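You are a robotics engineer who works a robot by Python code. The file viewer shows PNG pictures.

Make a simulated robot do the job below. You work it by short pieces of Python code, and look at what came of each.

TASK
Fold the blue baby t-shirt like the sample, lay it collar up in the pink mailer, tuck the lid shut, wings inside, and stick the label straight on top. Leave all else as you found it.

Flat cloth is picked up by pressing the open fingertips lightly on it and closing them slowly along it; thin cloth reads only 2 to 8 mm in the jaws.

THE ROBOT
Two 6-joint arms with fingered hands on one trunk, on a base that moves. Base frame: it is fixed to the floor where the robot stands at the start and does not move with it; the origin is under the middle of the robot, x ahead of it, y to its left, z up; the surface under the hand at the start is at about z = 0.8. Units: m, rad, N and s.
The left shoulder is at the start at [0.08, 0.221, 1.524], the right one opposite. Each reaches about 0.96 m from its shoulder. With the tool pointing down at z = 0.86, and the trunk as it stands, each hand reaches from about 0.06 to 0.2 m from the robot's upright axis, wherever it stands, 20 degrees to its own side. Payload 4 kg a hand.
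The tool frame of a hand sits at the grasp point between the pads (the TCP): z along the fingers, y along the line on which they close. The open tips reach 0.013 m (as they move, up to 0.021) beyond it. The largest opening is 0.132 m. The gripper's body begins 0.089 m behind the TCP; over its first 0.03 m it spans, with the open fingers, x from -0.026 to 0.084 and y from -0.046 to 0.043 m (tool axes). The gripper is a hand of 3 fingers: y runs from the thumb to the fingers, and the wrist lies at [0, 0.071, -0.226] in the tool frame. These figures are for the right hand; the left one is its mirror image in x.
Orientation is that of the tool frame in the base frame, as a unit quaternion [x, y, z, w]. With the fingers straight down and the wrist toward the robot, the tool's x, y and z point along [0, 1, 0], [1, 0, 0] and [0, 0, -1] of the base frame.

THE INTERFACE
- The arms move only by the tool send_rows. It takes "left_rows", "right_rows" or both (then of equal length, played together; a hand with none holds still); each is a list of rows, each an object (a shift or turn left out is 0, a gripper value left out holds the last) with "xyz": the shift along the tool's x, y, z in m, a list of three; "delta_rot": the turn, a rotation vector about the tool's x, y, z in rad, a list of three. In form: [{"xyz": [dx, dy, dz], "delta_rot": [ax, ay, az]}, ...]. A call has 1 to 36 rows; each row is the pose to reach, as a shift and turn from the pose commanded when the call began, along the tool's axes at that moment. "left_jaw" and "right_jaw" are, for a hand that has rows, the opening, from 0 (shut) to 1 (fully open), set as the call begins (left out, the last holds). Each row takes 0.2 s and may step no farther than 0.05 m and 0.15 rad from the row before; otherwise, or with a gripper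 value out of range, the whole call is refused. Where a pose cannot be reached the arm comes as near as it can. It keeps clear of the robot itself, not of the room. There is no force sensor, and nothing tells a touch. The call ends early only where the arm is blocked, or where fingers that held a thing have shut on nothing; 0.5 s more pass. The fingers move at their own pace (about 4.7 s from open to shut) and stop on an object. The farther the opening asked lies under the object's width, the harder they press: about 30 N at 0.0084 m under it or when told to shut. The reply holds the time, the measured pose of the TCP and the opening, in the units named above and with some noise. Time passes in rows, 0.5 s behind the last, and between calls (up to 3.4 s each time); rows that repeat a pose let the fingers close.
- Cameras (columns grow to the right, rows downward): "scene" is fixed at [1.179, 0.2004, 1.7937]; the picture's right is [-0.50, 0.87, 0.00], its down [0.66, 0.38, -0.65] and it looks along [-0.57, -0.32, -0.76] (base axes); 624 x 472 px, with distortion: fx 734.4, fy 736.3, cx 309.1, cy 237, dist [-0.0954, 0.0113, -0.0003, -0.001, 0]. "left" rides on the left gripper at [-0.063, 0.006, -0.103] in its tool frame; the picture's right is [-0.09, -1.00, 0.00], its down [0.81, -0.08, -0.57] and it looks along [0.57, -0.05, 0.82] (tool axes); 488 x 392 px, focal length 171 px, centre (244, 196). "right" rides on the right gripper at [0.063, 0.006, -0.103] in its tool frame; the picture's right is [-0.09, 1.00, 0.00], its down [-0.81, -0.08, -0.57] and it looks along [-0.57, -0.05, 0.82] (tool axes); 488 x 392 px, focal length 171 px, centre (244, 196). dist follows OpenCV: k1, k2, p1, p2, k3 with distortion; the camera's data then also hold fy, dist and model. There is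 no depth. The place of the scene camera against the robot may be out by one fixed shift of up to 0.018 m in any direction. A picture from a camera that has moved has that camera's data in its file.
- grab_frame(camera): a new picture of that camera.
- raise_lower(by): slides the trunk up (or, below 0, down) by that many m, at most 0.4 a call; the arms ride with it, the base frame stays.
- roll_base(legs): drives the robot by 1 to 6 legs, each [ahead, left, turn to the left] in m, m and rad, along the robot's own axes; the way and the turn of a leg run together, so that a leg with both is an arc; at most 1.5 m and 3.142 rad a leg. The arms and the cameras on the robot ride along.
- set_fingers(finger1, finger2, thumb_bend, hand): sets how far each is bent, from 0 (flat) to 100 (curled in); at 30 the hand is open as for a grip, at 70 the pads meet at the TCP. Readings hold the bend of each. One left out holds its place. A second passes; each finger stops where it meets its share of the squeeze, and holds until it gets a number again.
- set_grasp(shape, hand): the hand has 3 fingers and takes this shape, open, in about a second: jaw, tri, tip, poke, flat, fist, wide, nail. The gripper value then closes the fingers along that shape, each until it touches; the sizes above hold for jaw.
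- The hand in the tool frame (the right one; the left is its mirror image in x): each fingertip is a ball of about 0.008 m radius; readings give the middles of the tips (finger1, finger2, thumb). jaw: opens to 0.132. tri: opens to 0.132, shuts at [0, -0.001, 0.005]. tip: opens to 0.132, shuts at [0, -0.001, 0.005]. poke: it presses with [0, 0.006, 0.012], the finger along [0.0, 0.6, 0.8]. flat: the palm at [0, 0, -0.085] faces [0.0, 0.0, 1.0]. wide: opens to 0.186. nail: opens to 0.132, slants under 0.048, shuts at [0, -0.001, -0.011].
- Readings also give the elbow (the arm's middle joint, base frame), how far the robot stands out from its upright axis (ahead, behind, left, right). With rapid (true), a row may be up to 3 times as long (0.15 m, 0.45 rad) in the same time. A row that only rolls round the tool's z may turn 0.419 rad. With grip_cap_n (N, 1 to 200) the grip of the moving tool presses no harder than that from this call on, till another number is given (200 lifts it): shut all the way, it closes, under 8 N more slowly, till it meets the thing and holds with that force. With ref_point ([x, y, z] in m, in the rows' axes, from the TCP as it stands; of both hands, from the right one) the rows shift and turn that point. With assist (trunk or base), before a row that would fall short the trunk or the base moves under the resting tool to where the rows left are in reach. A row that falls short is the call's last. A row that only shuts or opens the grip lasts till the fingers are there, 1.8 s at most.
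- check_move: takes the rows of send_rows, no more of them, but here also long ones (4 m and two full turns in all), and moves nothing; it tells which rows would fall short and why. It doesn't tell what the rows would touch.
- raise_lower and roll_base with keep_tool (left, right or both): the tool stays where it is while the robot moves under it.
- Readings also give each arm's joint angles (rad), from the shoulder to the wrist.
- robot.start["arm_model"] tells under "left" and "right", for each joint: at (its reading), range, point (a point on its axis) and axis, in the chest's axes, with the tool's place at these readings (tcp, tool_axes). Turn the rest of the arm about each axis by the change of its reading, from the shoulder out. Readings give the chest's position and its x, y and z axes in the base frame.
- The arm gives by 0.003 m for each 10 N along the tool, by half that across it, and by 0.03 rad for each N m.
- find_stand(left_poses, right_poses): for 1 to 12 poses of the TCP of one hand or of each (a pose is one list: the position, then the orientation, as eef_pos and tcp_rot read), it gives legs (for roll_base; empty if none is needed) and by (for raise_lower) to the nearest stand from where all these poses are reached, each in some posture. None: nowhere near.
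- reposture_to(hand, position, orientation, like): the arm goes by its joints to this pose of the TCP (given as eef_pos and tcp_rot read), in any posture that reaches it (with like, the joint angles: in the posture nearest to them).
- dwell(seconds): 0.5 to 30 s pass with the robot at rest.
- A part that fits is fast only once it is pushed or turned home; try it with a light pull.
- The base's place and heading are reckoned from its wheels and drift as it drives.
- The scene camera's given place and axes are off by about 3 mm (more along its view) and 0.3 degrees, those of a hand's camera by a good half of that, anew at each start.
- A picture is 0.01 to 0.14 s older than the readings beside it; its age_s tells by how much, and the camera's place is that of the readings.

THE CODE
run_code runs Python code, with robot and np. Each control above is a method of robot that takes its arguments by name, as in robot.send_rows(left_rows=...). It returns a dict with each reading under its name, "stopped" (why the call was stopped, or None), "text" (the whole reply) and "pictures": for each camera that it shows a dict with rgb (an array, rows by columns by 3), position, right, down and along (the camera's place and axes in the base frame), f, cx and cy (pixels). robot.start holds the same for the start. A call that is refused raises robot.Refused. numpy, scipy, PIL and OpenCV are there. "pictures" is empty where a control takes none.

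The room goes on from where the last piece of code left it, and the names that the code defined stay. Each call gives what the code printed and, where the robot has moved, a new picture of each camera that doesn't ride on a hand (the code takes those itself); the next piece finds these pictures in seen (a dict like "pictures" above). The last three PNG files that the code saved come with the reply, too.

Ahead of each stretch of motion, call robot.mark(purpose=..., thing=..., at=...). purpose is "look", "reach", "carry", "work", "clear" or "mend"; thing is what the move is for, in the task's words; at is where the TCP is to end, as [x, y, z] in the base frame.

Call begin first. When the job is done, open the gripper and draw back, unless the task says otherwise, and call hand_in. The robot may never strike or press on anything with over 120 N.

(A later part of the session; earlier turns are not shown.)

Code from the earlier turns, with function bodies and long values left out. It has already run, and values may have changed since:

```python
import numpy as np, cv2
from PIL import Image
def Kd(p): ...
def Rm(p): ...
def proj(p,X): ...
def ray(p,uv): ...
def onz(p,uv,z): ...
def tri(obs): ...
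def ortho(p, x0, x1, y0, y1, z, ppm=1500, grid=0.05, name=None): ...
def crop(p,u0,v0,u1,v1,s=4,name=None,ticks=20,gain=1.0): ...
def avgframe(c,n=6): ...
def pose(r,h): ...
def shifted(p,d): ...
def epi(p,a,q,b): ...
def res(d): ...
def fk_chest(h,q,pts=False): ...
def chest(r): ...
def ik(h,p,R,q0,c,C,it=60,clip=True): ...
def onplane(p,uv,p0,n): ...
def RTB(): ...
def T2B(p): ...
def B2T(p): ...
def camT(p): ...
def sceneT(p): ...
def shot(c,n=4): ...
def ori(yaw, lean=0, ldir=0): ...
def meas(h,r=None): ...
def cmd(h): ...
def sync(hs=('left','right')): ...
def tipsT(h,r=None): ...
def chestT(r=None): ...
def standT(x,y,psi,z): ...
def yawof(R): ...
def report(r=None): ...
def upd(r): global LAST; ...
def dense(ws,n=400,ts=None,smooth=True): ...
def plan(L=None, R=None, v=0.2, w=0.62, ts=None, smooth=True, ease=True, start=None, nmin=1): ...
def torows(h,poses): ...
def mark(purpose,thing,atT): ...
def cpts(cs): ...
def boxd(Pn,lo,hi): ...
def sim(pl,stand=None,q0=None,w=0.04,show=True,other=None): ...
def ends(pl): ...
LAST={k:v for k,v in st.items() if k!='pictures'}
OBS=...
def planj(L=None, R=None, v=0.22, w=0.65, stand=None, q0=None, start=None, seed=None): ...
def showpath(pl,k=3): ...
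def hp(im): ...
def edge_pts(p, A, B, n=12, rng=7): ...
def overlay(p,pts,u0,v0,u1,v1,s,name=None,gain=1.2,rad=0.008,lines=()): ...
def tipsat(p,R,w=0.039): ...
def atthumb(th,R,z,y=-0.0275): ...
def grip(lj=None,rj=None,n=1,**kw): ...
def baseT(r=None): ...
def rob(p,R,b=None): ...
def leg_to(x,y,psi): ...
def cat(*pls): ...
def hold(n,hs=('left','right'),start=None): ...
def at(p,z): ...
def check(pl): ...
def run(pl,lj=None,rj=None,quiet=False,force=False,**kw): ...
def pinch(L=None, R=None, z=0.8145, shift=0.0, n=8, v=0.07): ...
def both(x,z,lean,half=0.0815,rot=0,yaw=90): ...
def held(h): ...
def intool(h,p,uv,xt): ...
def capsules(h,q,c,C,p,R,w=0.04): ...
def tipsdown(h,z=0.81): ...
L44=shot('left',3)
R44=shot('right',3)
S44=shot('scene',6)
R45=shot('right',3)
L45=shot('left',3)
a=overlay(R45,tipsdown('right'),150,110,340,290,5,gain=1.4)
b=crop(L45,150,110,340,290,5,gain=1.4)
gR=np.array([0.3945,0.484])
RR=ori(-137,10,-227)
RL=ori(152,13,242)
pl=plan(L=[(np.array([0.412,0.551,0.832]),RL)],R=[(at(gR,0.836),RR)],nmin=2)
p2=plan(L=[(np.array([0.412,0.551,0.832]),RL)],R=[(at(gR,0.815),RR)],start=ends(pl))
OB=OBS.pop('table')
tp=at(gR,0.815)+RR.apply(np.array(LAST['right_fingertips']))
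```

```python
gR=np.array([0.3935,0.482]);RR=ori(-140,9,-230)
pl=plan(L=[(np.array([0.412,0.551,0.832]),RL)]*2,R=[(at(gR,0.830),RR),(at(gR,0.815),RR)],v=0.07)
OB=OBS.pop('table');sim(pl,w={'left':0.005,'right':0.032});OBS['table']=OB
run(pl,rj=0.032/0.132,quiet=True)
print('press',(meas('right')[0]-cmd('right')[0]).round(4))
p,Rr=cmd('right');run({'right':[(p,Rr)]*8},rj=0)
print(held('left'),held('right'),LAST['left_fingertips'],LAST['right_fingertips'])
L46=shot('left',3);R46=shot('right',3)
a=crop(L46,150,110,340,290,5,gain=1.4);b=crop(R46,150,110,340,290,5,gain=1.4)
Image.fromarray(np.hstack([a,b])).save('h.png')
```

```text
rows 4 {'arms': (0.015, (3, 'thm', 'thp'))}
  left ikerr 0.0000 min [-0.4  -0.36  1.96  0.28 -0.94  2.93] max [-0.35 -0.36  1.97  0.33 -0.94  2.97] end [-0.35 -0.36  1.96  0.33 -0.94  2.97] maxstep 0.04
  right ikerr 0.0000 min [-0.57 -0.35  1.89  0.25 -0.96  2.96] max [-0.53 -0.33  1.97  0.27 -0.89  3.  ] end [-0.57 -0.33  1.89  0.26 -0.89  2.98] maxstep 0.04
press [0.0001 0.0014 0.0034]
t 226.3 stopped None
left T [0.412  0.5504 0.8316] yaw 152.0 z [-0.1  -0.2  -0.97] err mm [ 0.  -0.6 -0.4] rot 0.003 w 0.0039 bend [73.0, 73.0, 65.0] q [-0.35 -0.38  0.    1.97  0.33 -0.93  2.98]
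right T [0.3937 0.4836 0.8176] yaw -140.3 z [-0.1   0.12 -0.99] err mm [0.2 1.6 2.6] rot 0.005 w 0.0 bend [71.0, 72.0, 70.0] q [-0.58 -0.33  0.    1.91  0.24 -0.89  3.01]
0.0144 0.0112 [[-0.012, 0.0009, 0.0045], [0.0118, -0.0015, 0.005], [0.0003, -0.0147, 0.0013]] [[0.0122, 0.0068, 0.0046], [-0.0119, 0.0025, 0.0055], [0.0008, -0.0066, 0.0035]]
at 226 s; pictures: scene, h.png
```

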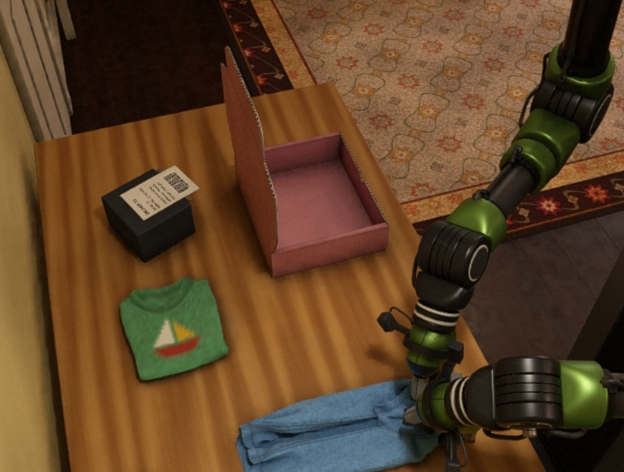

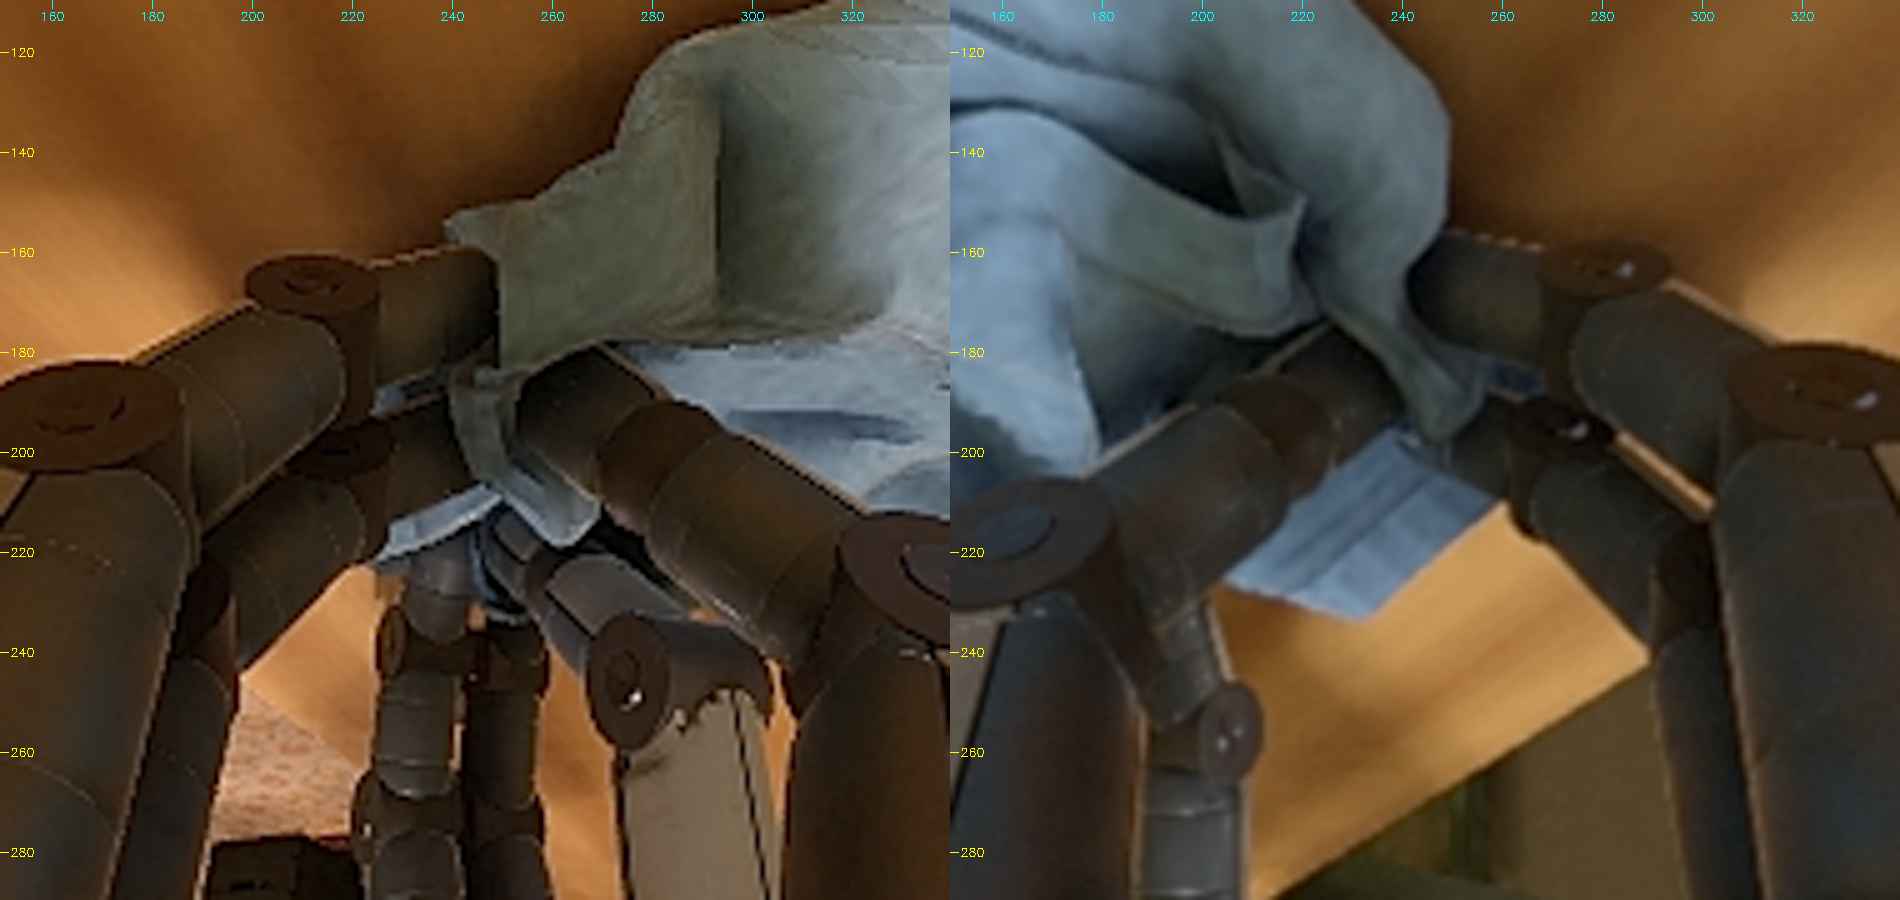

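```python
S46=shot('scene',6)
a=ortho(S46,0.32,0.72,0.38,0.64,0.812,2500,0.05)
b=ortho(R46,0.32,0.72,0.38,0.64,0.812,2500,0.05)
c_=ortho(L46,0.32,0.72,0.38,0.64,0.812,2500,0.05)
Image.fromarray(np.hstack([a,b,c_])).save('o.png')
```

```text
at 226 s; pictures: o.png
```

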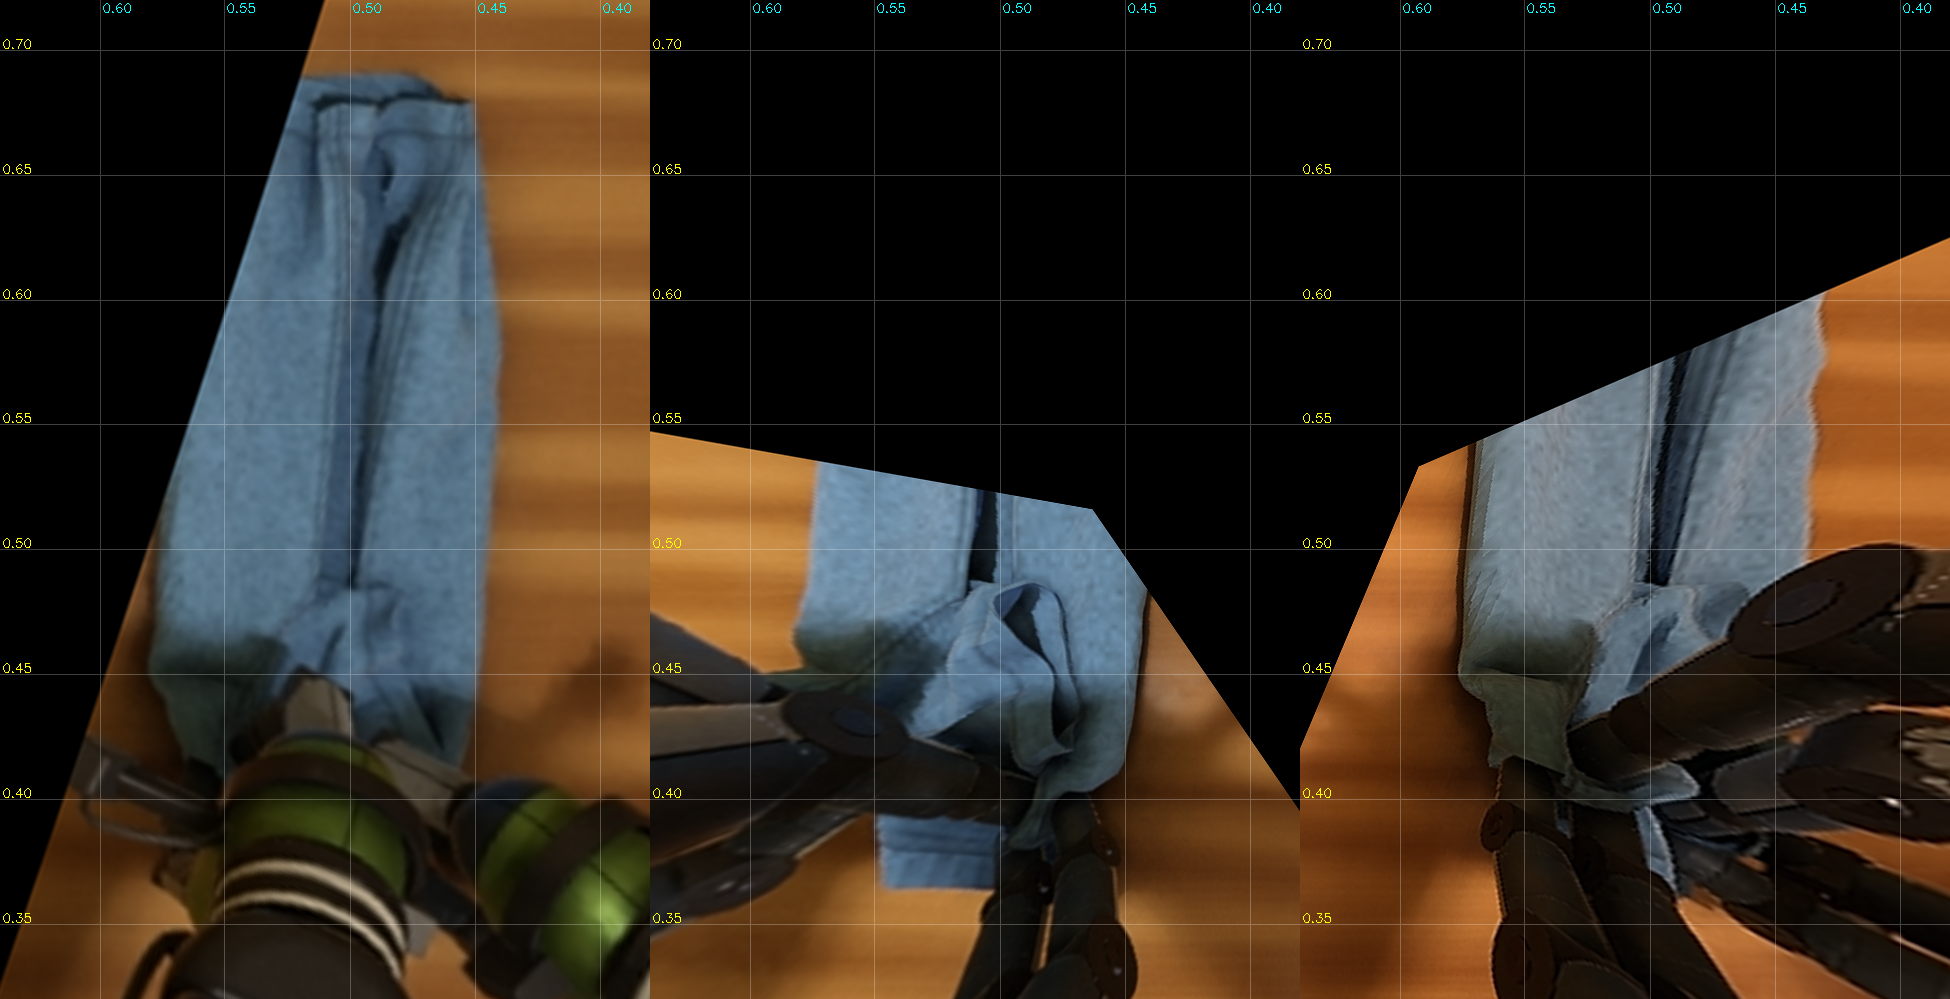

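```python
def oriB(yaw,out,back):
    # fingers swung inward by out and toward the robot by back
    sgn=1 if yaw>0 else -1
    v_=np.array([-back,-sgn*out]);return ori(yaw,float(np.hypot(*v_)),float(np.degrees(np.arctan2(v_[1],v_[0]))))
WL=[([0.425,0.551,0.865],oriB(152,11,6)),([0.470,0.548,0.908],oriB(156,10,8)),([0.535,0.546,0.922],oriB(160,9,14)),([0.600,0.545,0.902],oriB(163,8,22)),([0.640,0.544,0.862],oriB(165,8,28))]
WR=[([0.412,0.476,0.865],oriB(-142,9,6)),([0.468,0.470,0.912],oriB(-148,9,8)),([0.540,0.467,0.928],oriB(-155,9,14)),([0.610,0.466,0.905],oriB(-160,8,22)),([0.652,0.466,0.862],oriB(-163,8,28))]
pl=plan(L=WL,R=WR,v=0.13)
OB=OBS.pop('table');sim(pl,w=0.004);OBS['table']=OB;print(check(pl))
```

```text
rows 14 {'arms': (0.021, (0, 'thm', 'thp'))}
  left ikerr 0.0523 min [-0.35 -0.36  1.04  0.23 -1.42  2.98] max [-0.22  0.5   2.06  0.33 -0.96  3.  ] end [-0.22  0.5   1.04  0.25 -1.29  3.  ] maxstep 0.18
  right ikerr 0.0505 min [-0.55 -0.33  0.94  0.26 -1.4   2.98] max [-0.25  0.56  2.04  0.29 -0.93  3.  ] end [-0.25  0.56  0.94  0.27 -1.24  3.  ] maxstep 0.20
left hand would fall short: row 4, 5, 6, 7, 8, 9, 10, 11, 12, 13, 14 (row 4: joint 6 at its end (1 is at the shoulder); short by 0.022 m and 0.035 rad; the last pose is in reach with the trunk moved by 0.05 m; with assist the robot looks for a place from which the rows are in reach)
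right hand would fall short: row 4, 5, 6, 7, 8, 9, 10, 11, 12, 13, 14 (row 4: joint 6 at its end (1 is at the shoulder); short by 0.017 m and 0.035 rad; the last pose is in reach with the trunk moved by 0.05 m; with assist the robot looks for a place from which the rows are in reach)
left 
False
at 226 s; pictures: scene
```

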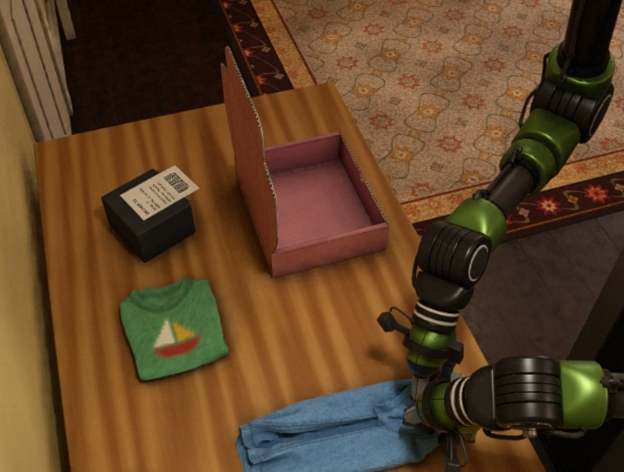

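```python
WL=[([0.425,0.551,0.865],oriB(149,11,6)),([0.470,0.548,0.908],oriB(149,11,8)),([0.535,0.546,0.922],oriB(152,10,14)),([0.600,0.545,0.902],oriB(156,9,22)),([0.640,0.544,0.862],oriB(158,9,28))]
WR=[([0.412,0.476,0.865],oriB(-140,10,6)),([0.468,0.470,0.912],oriB(-143,10,8)),([0.540,0.467,0.928],oriB(-149,10,14)),([0.610,0.466,0.905],oriB(-154,9,22)),([0.652,0.466,0.862],oriB(-157,9,28))]
pl=plan(L=WL,R=WR,v=0.13)
OB=OBS.pop('table');sim(pl,w=0.004);OBS['table']=OB
mark('work','fold the blue baby t-shirt in half',[0.652,0.466,0.862])
run(pl)
print(held('left'),held('right'))
L47=shot('left',3);R47=shot('right',3);S47=shot('scene',6)
Image.fromarray(np.hstack([cv2.resize(L47['rgb'],None,fx=2,fy=2,interpolation=cv2.INTER_CUBIC),cv2.resize(R47['rgb'],None,fx=2,fy=2,interpolation=cv2.INTER_CUBIC)])).save('h.png')
crop(S47,200,330,400,472,6,'s.png',gain=1.3)
```

```text
rows 14 {'arms': (0.021, (0, 'thm', 'thp'))}
  left ikerr 0.0120 min [-0.35 -0.36  1.03  0.34 -1.42  2.93] max [-0.2   0.5   2.05  0.36 -0.96  3.  ] end [-0.2   0.5   1.03  0.36 -1.29  3.  ] maxstep 0.18
  right ikerr 0.0157 min [-0.55 -0.33  0.93  0.28 -1.4   2.93] max [-0.23  0.56  2.04  0.36 -0.93  3.  ] end [-0.23  0.56  0.93  0.36 -1.24  3.  ] maxstep 0.20
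left hand would fall short: row 9, 10, 11, 12 (row 9: joint 6 at its end (1 is at the shoulder); short by 0.012 m and 0.035 rad; another posture of the arm reaches the last pose; with assist the robot looks for a place from which the rows are in reach)
right hand would fall short: row 8, 9, 10, 11, 12, 13 (row 8: joint 6 at its end (1 is at the shoulder); short by 0.008 m and 0.017 rad; another posture of the arm reaches the last pose; with assist the robot looks for a place from which the rows are in reach)
left 
Traceback (most recent call last):
  File "code108", line 7, in <module>
    run(pl)
    ~~~^^^^
  File "code47", line 9, in run
    if not force and not check(pl): raise RuntimeError('not in reach, nothing moved')
                                    ^^^^^^^^^^^^^^^^^^^^^^^^^^^^^^^^^^^^^^^^^^^^^^^^^
RuntimeError: not in reach, nothing moved
at 226 s; pictures: scene
```

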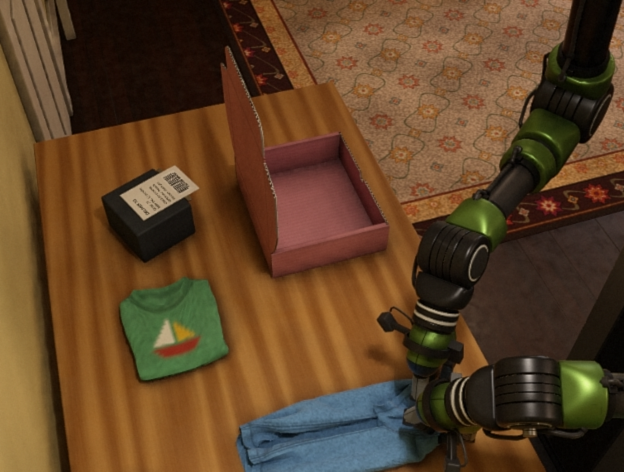

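```python
WL=[([0.425,0.551,0.865],oriB(148,11,6)),([0.470,0.548,0.908],oriB(146,11,8)),([0.535,0.546,0.922],oriB(147,11,14)),([0.600,0.545,0.902],oriB(149,10,22)),([0.640,0.544,0.862],oriB(153,10,28))]
WR=[([0.412,0.476,0.865],oriB(-139,10,6)),([0.468,0.470,0.912],oriB(-140,11,8)),([0.540,0.467,0.928],oriB(-143,11,14)),([0.610,0.466,0.905],oriB(-147,10,22)),([0.652,0.466,0.862],oriB(-151,10,28))]
pl=plan(L=WL,R=WR,v=0.13)
OB=OBS.pop('table');sim(pl,w=0.004);OBS['table']=OB
run(pl)
print(held('left'),held('right'))
L47=shot('left',3);R47=shot('right',3);S47=shot('scene',6)
Image.fromarray(np.hstack([cv2.resize(L47['rgb'],None,fx=2,fy=2,interpolation=cv2.INTER_CUBIC),cv2.resize(R47['rgb'],None,fx=2,fy=2,interpolation=cv2.INTER_CUBIC)])).save('h.png')
crop(S47,200,330,400,472,6,'s.png',gain=1.3)
```

```text
rows 14 {'arms': (0.021, (0, 'thm', 'thp'))}
  left ikerr 0.0000 min [-0.34 -0.36  1.02  0.34 -1.42  2.89] max [-0.18  0.5   2.05  0.44 -0.96  2.96] end [-0.18  0.5   1.02  0.43 -1.29  2.9 ] maxstep 0.18
  right ikerr 0.0000 min [-0.55 -0.33  0.92  0.28 -1.4   2.88] max [-0.21  0.56  2.03  0.46 -0.93  2.96] end [-0.21  0.56  0.92  0.46 -1.24  2.89] maxstep 0.20
t 229.7 stopped None
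left T [0.6398 0.5438 0.8614] yaw 148.9 z [-0.47 -0.17 -0.87] err mm [-0.2 -0.2 -0.6] rot 0.005 w 0.0039 bend [73.0, 73.0, 65.0] q [-0.18  0.48  0.    1.07  0.43 -1.31  2.91]
right T [0.6512 0.4664 0.8608] yaw -147.2 z [-0.47  0.17 -0.87] err mm [-0.8  0.4 -1.2] rot 0.003 w 0.0 bend [71.0, 72.0, 70.0] q [-0.22  0.53  0.    0.98  0.45 -1.26  2.91]
0.0144 0.0112
at 230 s; pictures: scene, h.png, s.png
```

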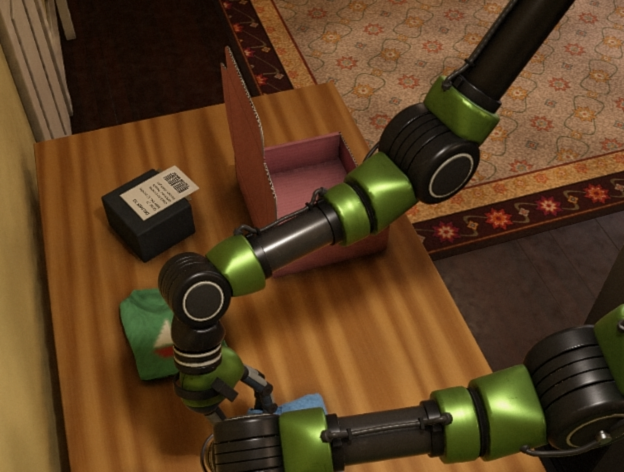

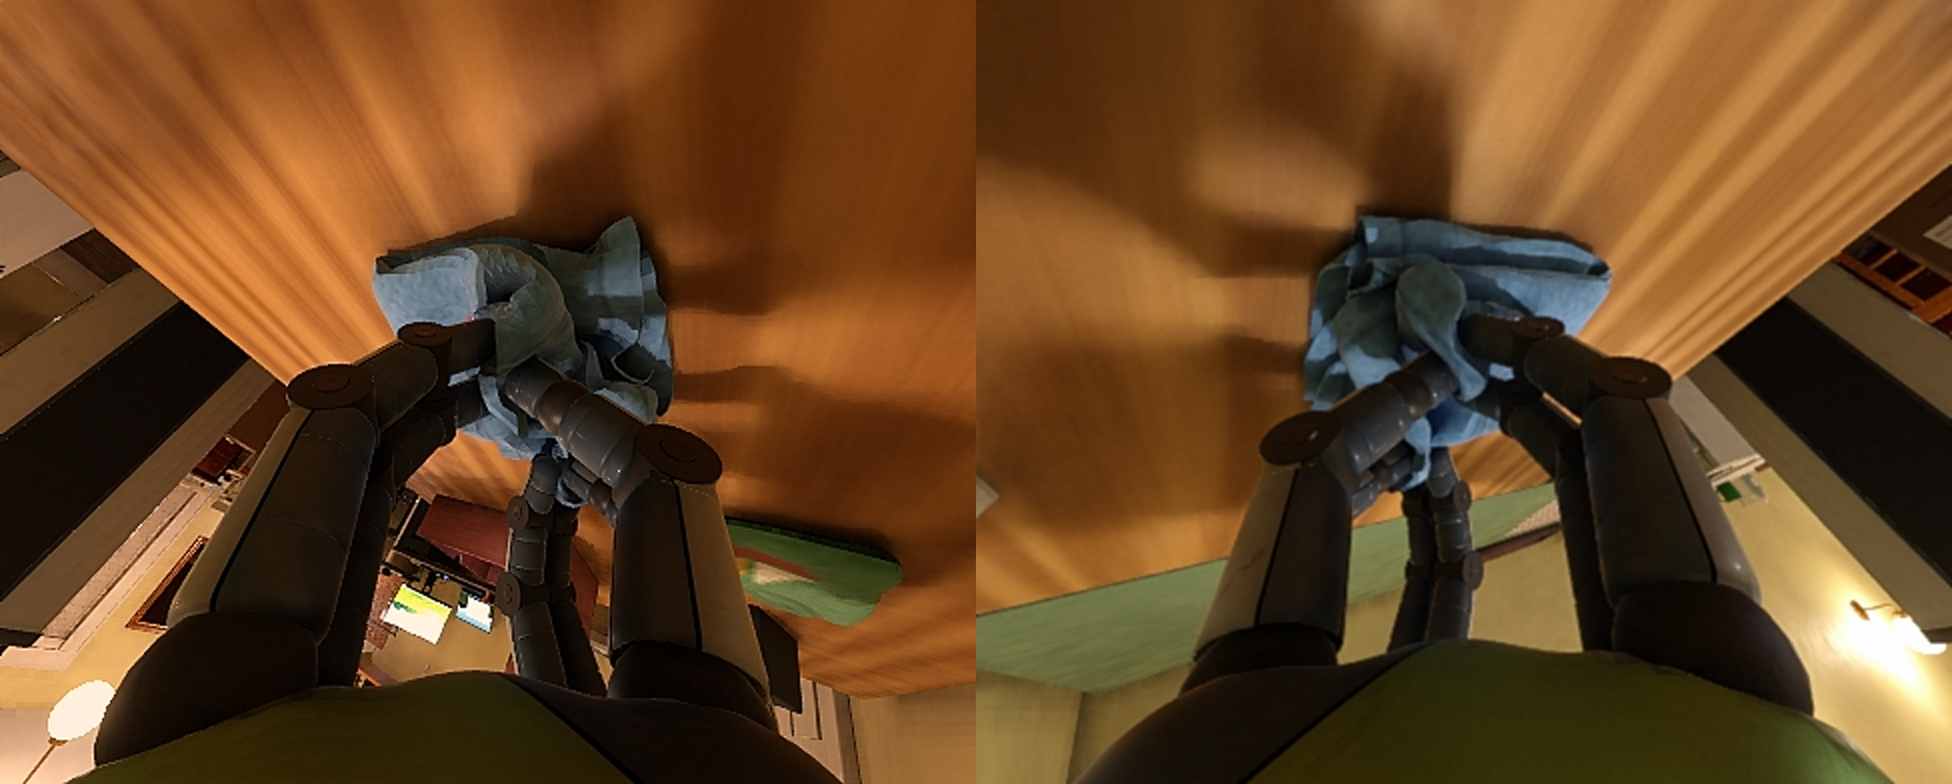

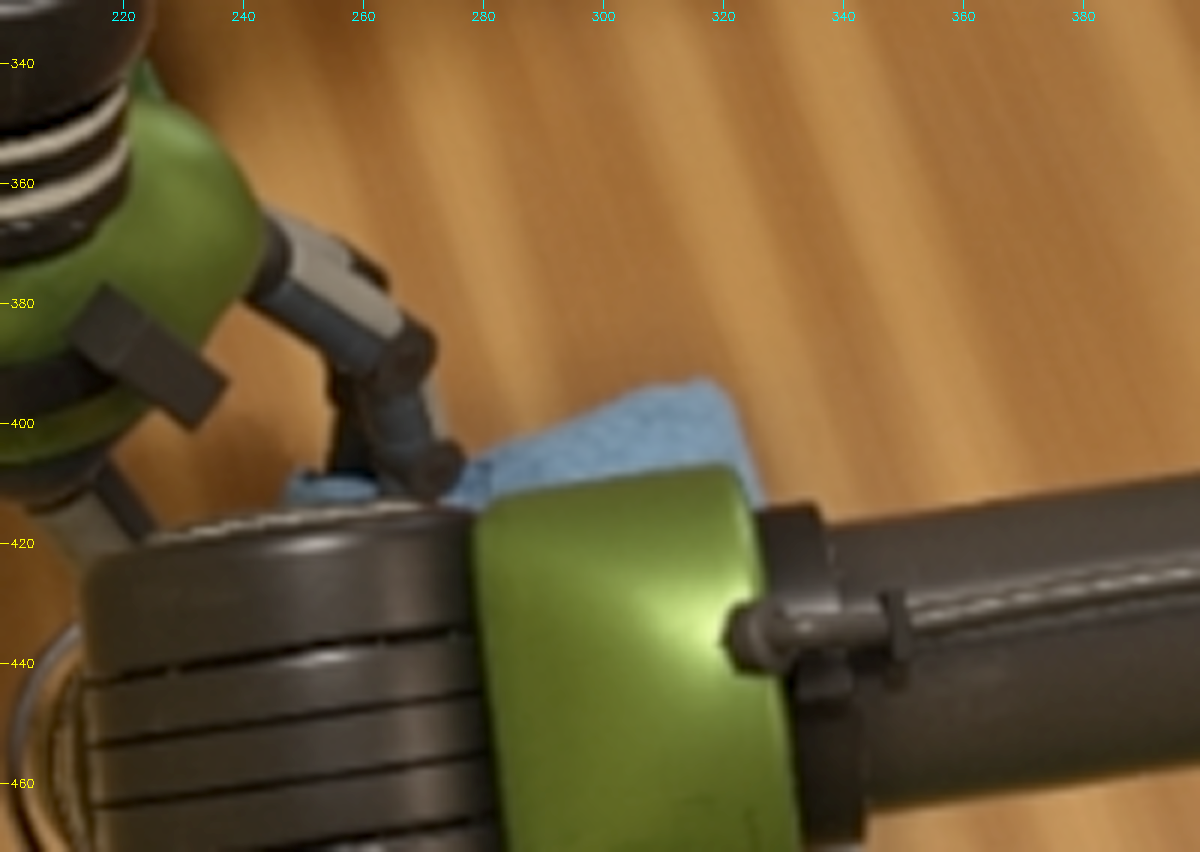

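```python
a=crop(L47,170,90,350,270,5,gain=1.5);b=crop(R47,140,90,320,270,5,gain=1.5)
Image.fromarray(np.hstack([a,b])).save('h.png')
a=ortho(S47,0.48,0.76,0.38,0.64,0.815,2500,0.02)
b=ortho(R47,0.48,0.76,0.38,0.64,0.815,2500,0.02)
c_=ortho(L47,0.48,0.76,0.38,0.64,0.815,2500,0.02)
Image.fromarray((255*(np.hstack([a,b,c_])/255)**0.7).astype(np.uint8)).save('o.png')
print(tri([(S47,(322,400)),(R47,(316,134))]))
```

```text
(array([0.54851583, 0.44105156, 0.80524484]), array([0.0039, 0.0039]))
at 230 s; pictures: h.png, o.png
```

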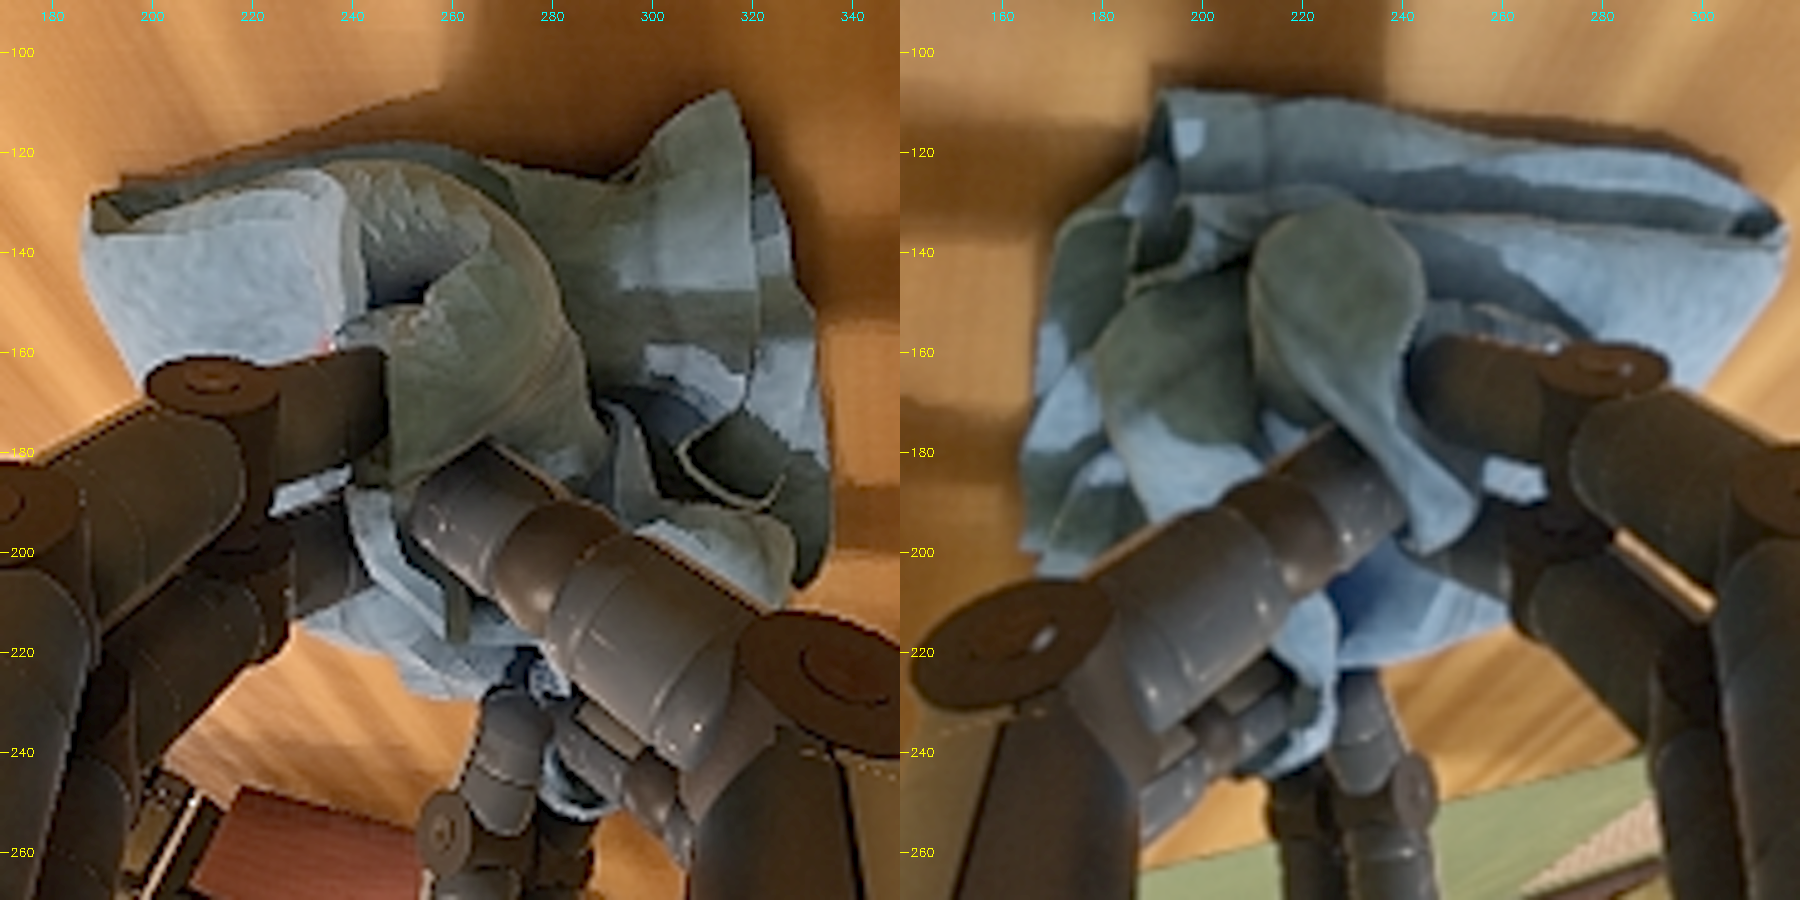

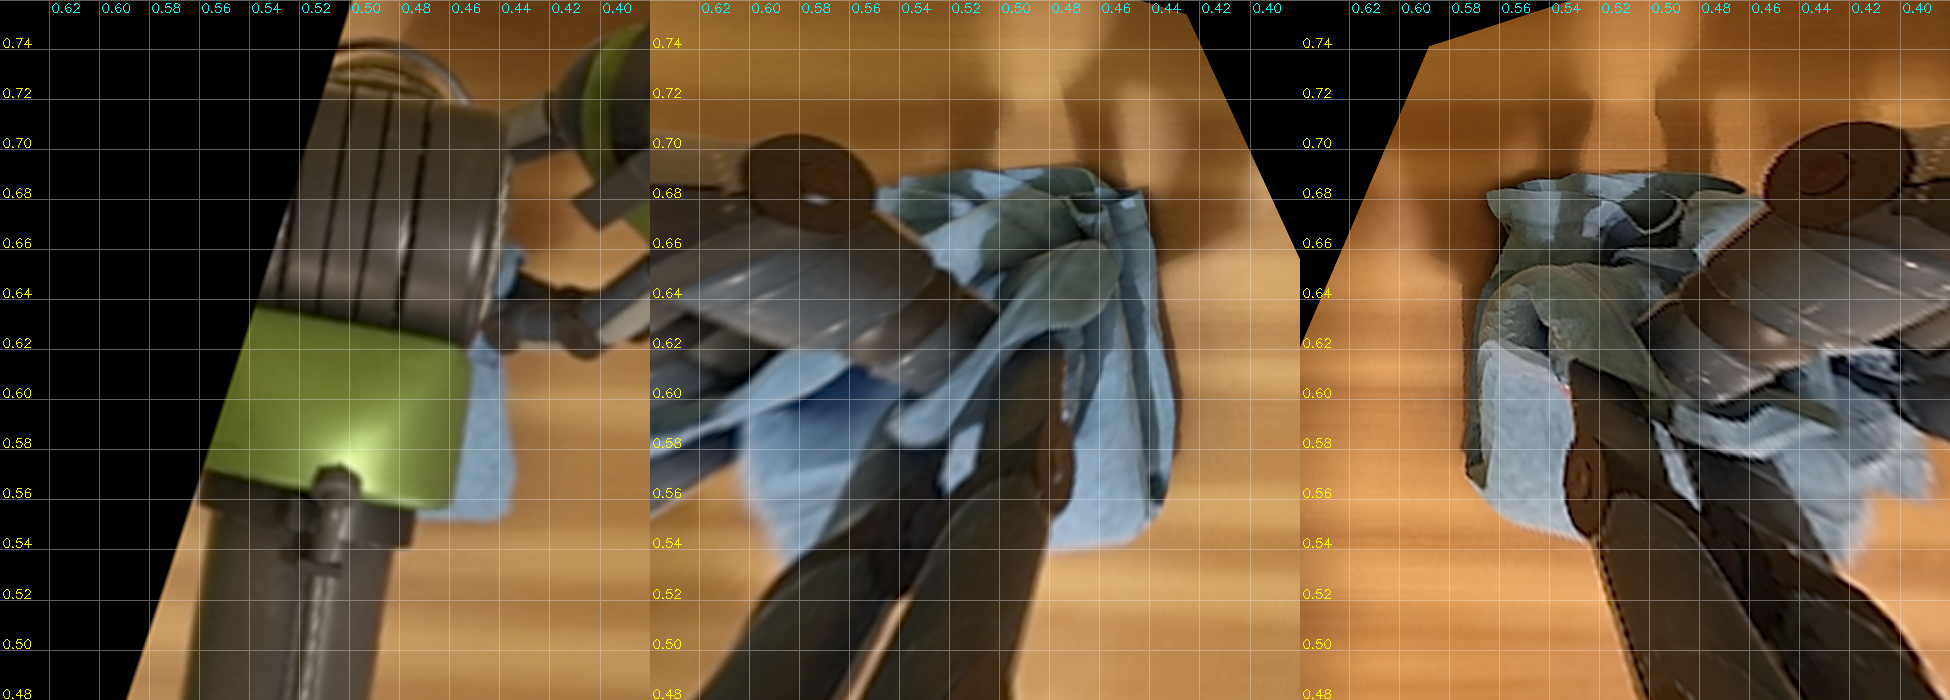

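```python
WL=[([0.664,0.545,0.842],oriB(156,10,26))];WR=[([0.676,0.465,0.842],oriB(-154,10,26))]
pl=plan(L=WL,R=WR,v=0.07)
run(pl,quiet=True)
WL=[([0.676,0.543,0.845],oriB(158,10,10))];WR=[([0.686,0.467,0.845],oriB(-157,10,10))]
pl=plan(L=WL,R=WR,v=0.07,nmin=6)
OB=OBS.pop('table');sim(pl,w=0.045);OBS['table']=OB
run(pl,lj=0.045/0.132,rj=0.045/0.132)
L48=shot('left',3);R48=shot('right',3);S48=shot('scene',6)
a=crop(L48,150,80,350,280,5,gain=1.5);b=crop(R48,140,80,340,280,5,gain=1.5)
Image.fromarray(np.hstack([a,b])).save('h.png')
b=ortho(R48,0.50,0.76,0.40,0.62,0.83,3500,0.02)
c_=ortho(L48,0.50,0.76,0.40,0.62,0.83,3500,0.02)
Image.fromarray((255*(np.hstack([c_,b])/255)**0.7).astype(np.uint8)).save('o.png')
print(tipsT('left').round(4),tipsT('right').round(4))
```

```text
rows 7 {'arms': (0.029, (0, 'thm', 'thm'))}
  left ikerr 0.0000 min [-0.21  0.38  0.91  0.34 -1.16  2.91] max [-0.18  0.54  1.19  0.4  -1.01  2.94] end [-0.21  0.38  1.19  0.34 -1.01  2.94] maxstep 0.06
  right ikerr 0.0000 min [-0.24  0.42  0.79  0.33 -1.11  2.9 ] max [-0.21  0.61  1.12  0.43 -0.98  2.97] end [-0.24  0.42  1.12  0.33 -0.98  2.97] maxstep 0.08
t 233.6 stopped None
left T [0.676  0.5427 0.8439] yaw 157.3 z [-0.17 -0.17 -0.97] err mm [-0.  -0.3 -1.1] rot 0.002 w 0.0459 bend [56.0, 56.0, 56.0] q [-0.21  0.36  0.    1.21  0.34 -1.02  2.94]
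right T [0.6855 0.4661 0.8438] yaw -156.2 z [-0.18  0.17 -0.97] err mm [-0.5 -0.9 -1.2] rot 0.003 w 0.0453 bend [56.0, 56.0, 56.0] q [-0.24  0.41  0.    1.14  0.32 -0.99  2.97]
[[0.6505 0.5649 0.8399]
 [0.6427 0.5433 0.8449]
 [0.7045 0.5298 0.8362]] [[0.6619 0.444  0.8394]
 [0.6521 0.4655 0.8447]
 [0.7135 0.4798 0.8369]]
at 234 s; pictures: scene, h.png, o.png
```

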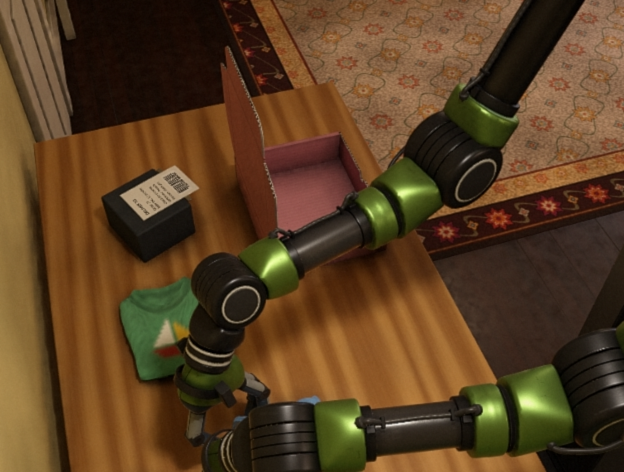

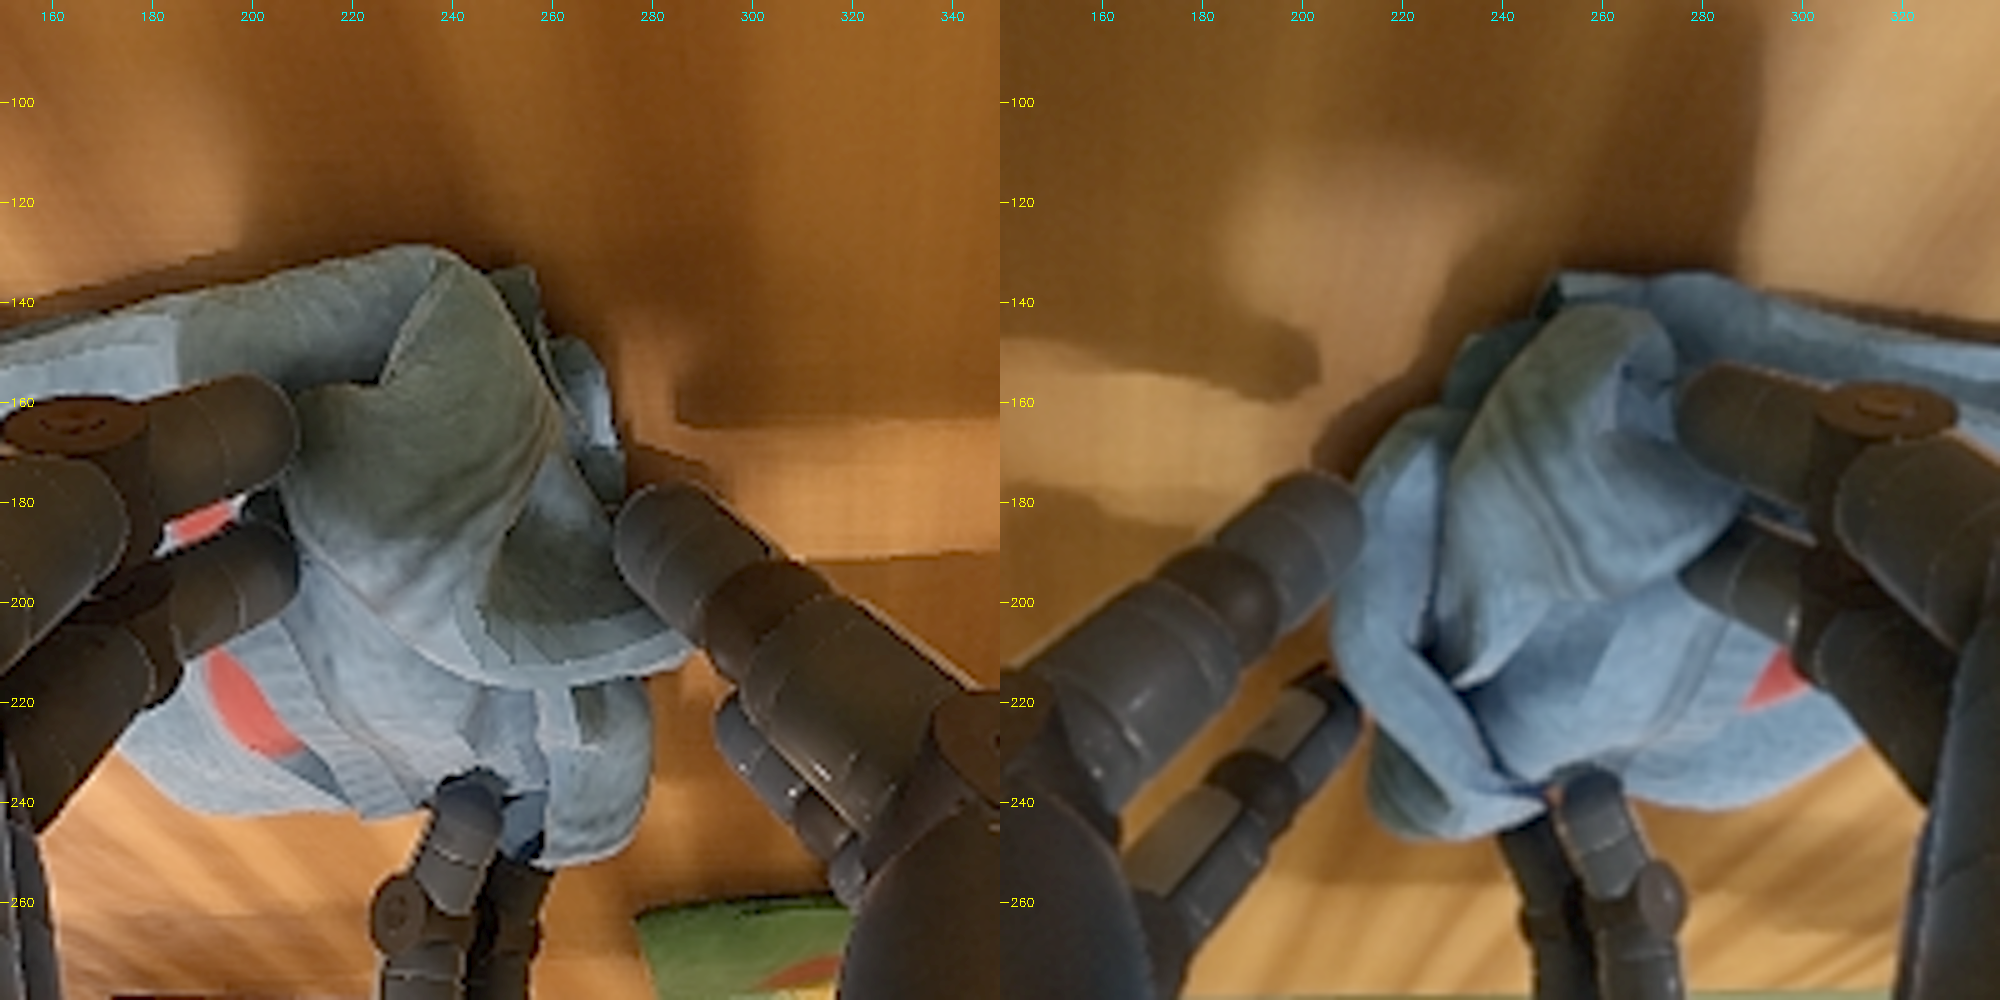

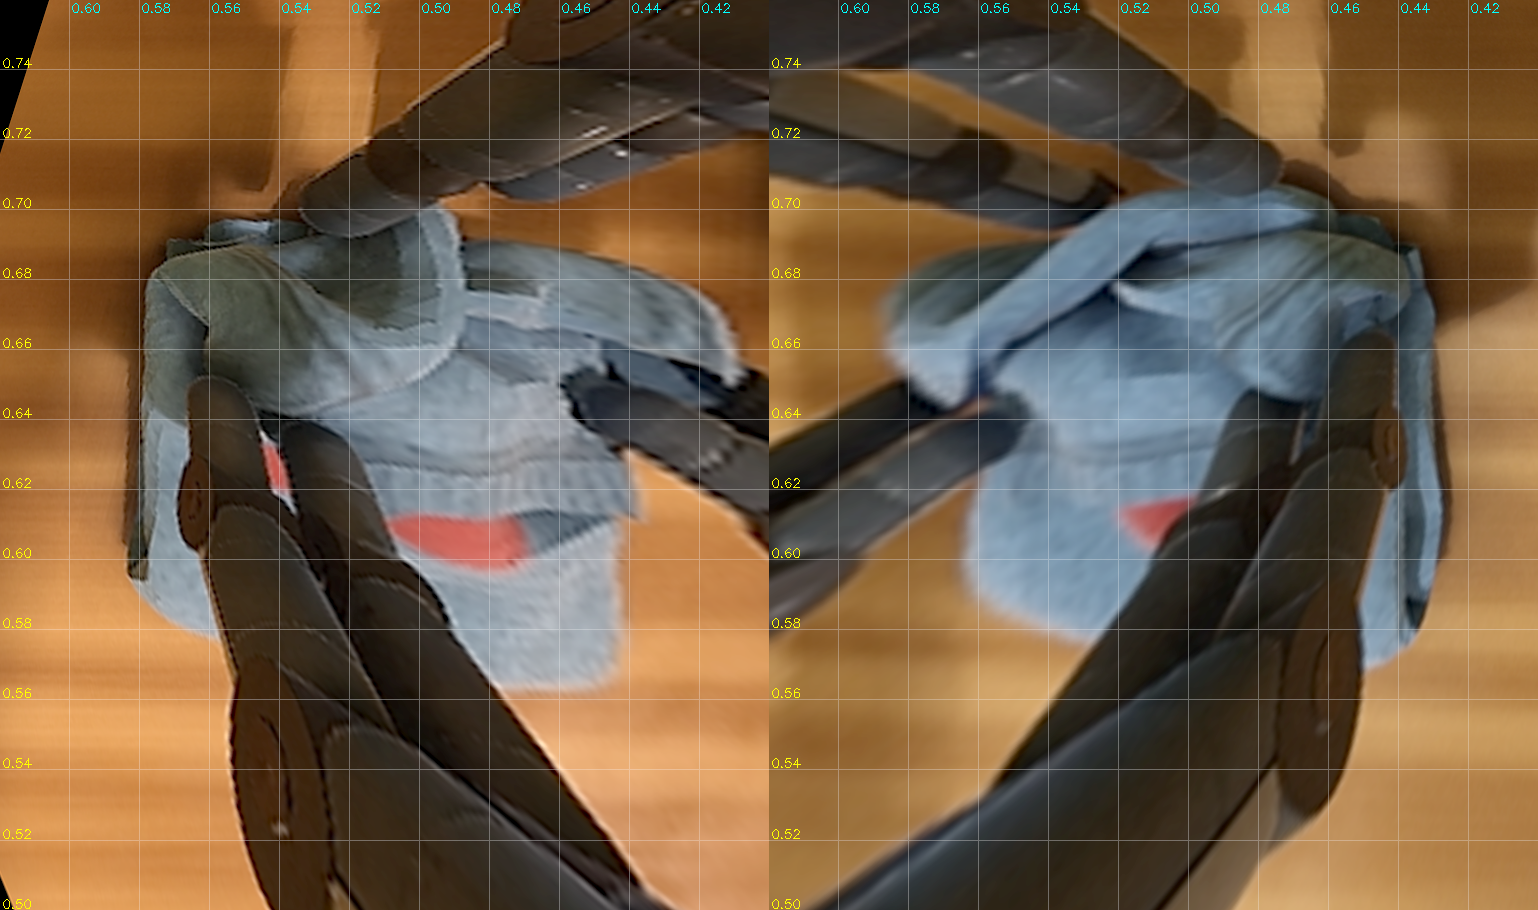

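```python
def sweepz(pa,pb,x0,x1,y0,y1,zs,ppm=3000,name='o.png'):
    ims=[]
    for z in zs:
        a=ortho(pa,x0,x1,y0,y1,z,ppm,0).astype(float);b=ortho(pb,x0,x1,y0,y1,z,ppm,0).astype(float)
        im=np.vstack([a,b]);im=(255*(im/255)**0.7).astype(np.uint8);im=np.ascontiguousarray(im)
        cv2.putText(im,f'{z:.3f}',(3,14),0,0.5,(255,255,0),1)
        for gy in np.arange(np.ceil(y0/0.02)*0.02,y1,0.02):
            c=int((y1-gy)*ppm);cv2.line(im,(c,0),(c,im.shape[0]),(255,255,255),1) if False else cv2.line(im,(c,im.shape[0]//2-8),(c,im.shape[0]//2+8),(0,255,255),1)
        ims.append(im)
    Image.fromarray(np.hstack(ims)).save(name)
a=crop(L48,170,170,290,260,8,ticks=10,gain=1.3);b=crop(R48,200,170,320,260,8,ticks=10,gain=1.3)
Image.fromarray(np.hstack([a,b])).save('h.png')
crop(S48,270,380,340,420,12,'s.png',ticks=10)
for nm_,ua,ub in [('print/collar right end',(210,228),None)]: pass
print(L48['position'],R48['position'])
```

```text
[0.71133322 0.61921703 0.9285    ] [0.7213075 0.3893481 0.9292   ]
at 234 s; pictures: h.png, s.png
```

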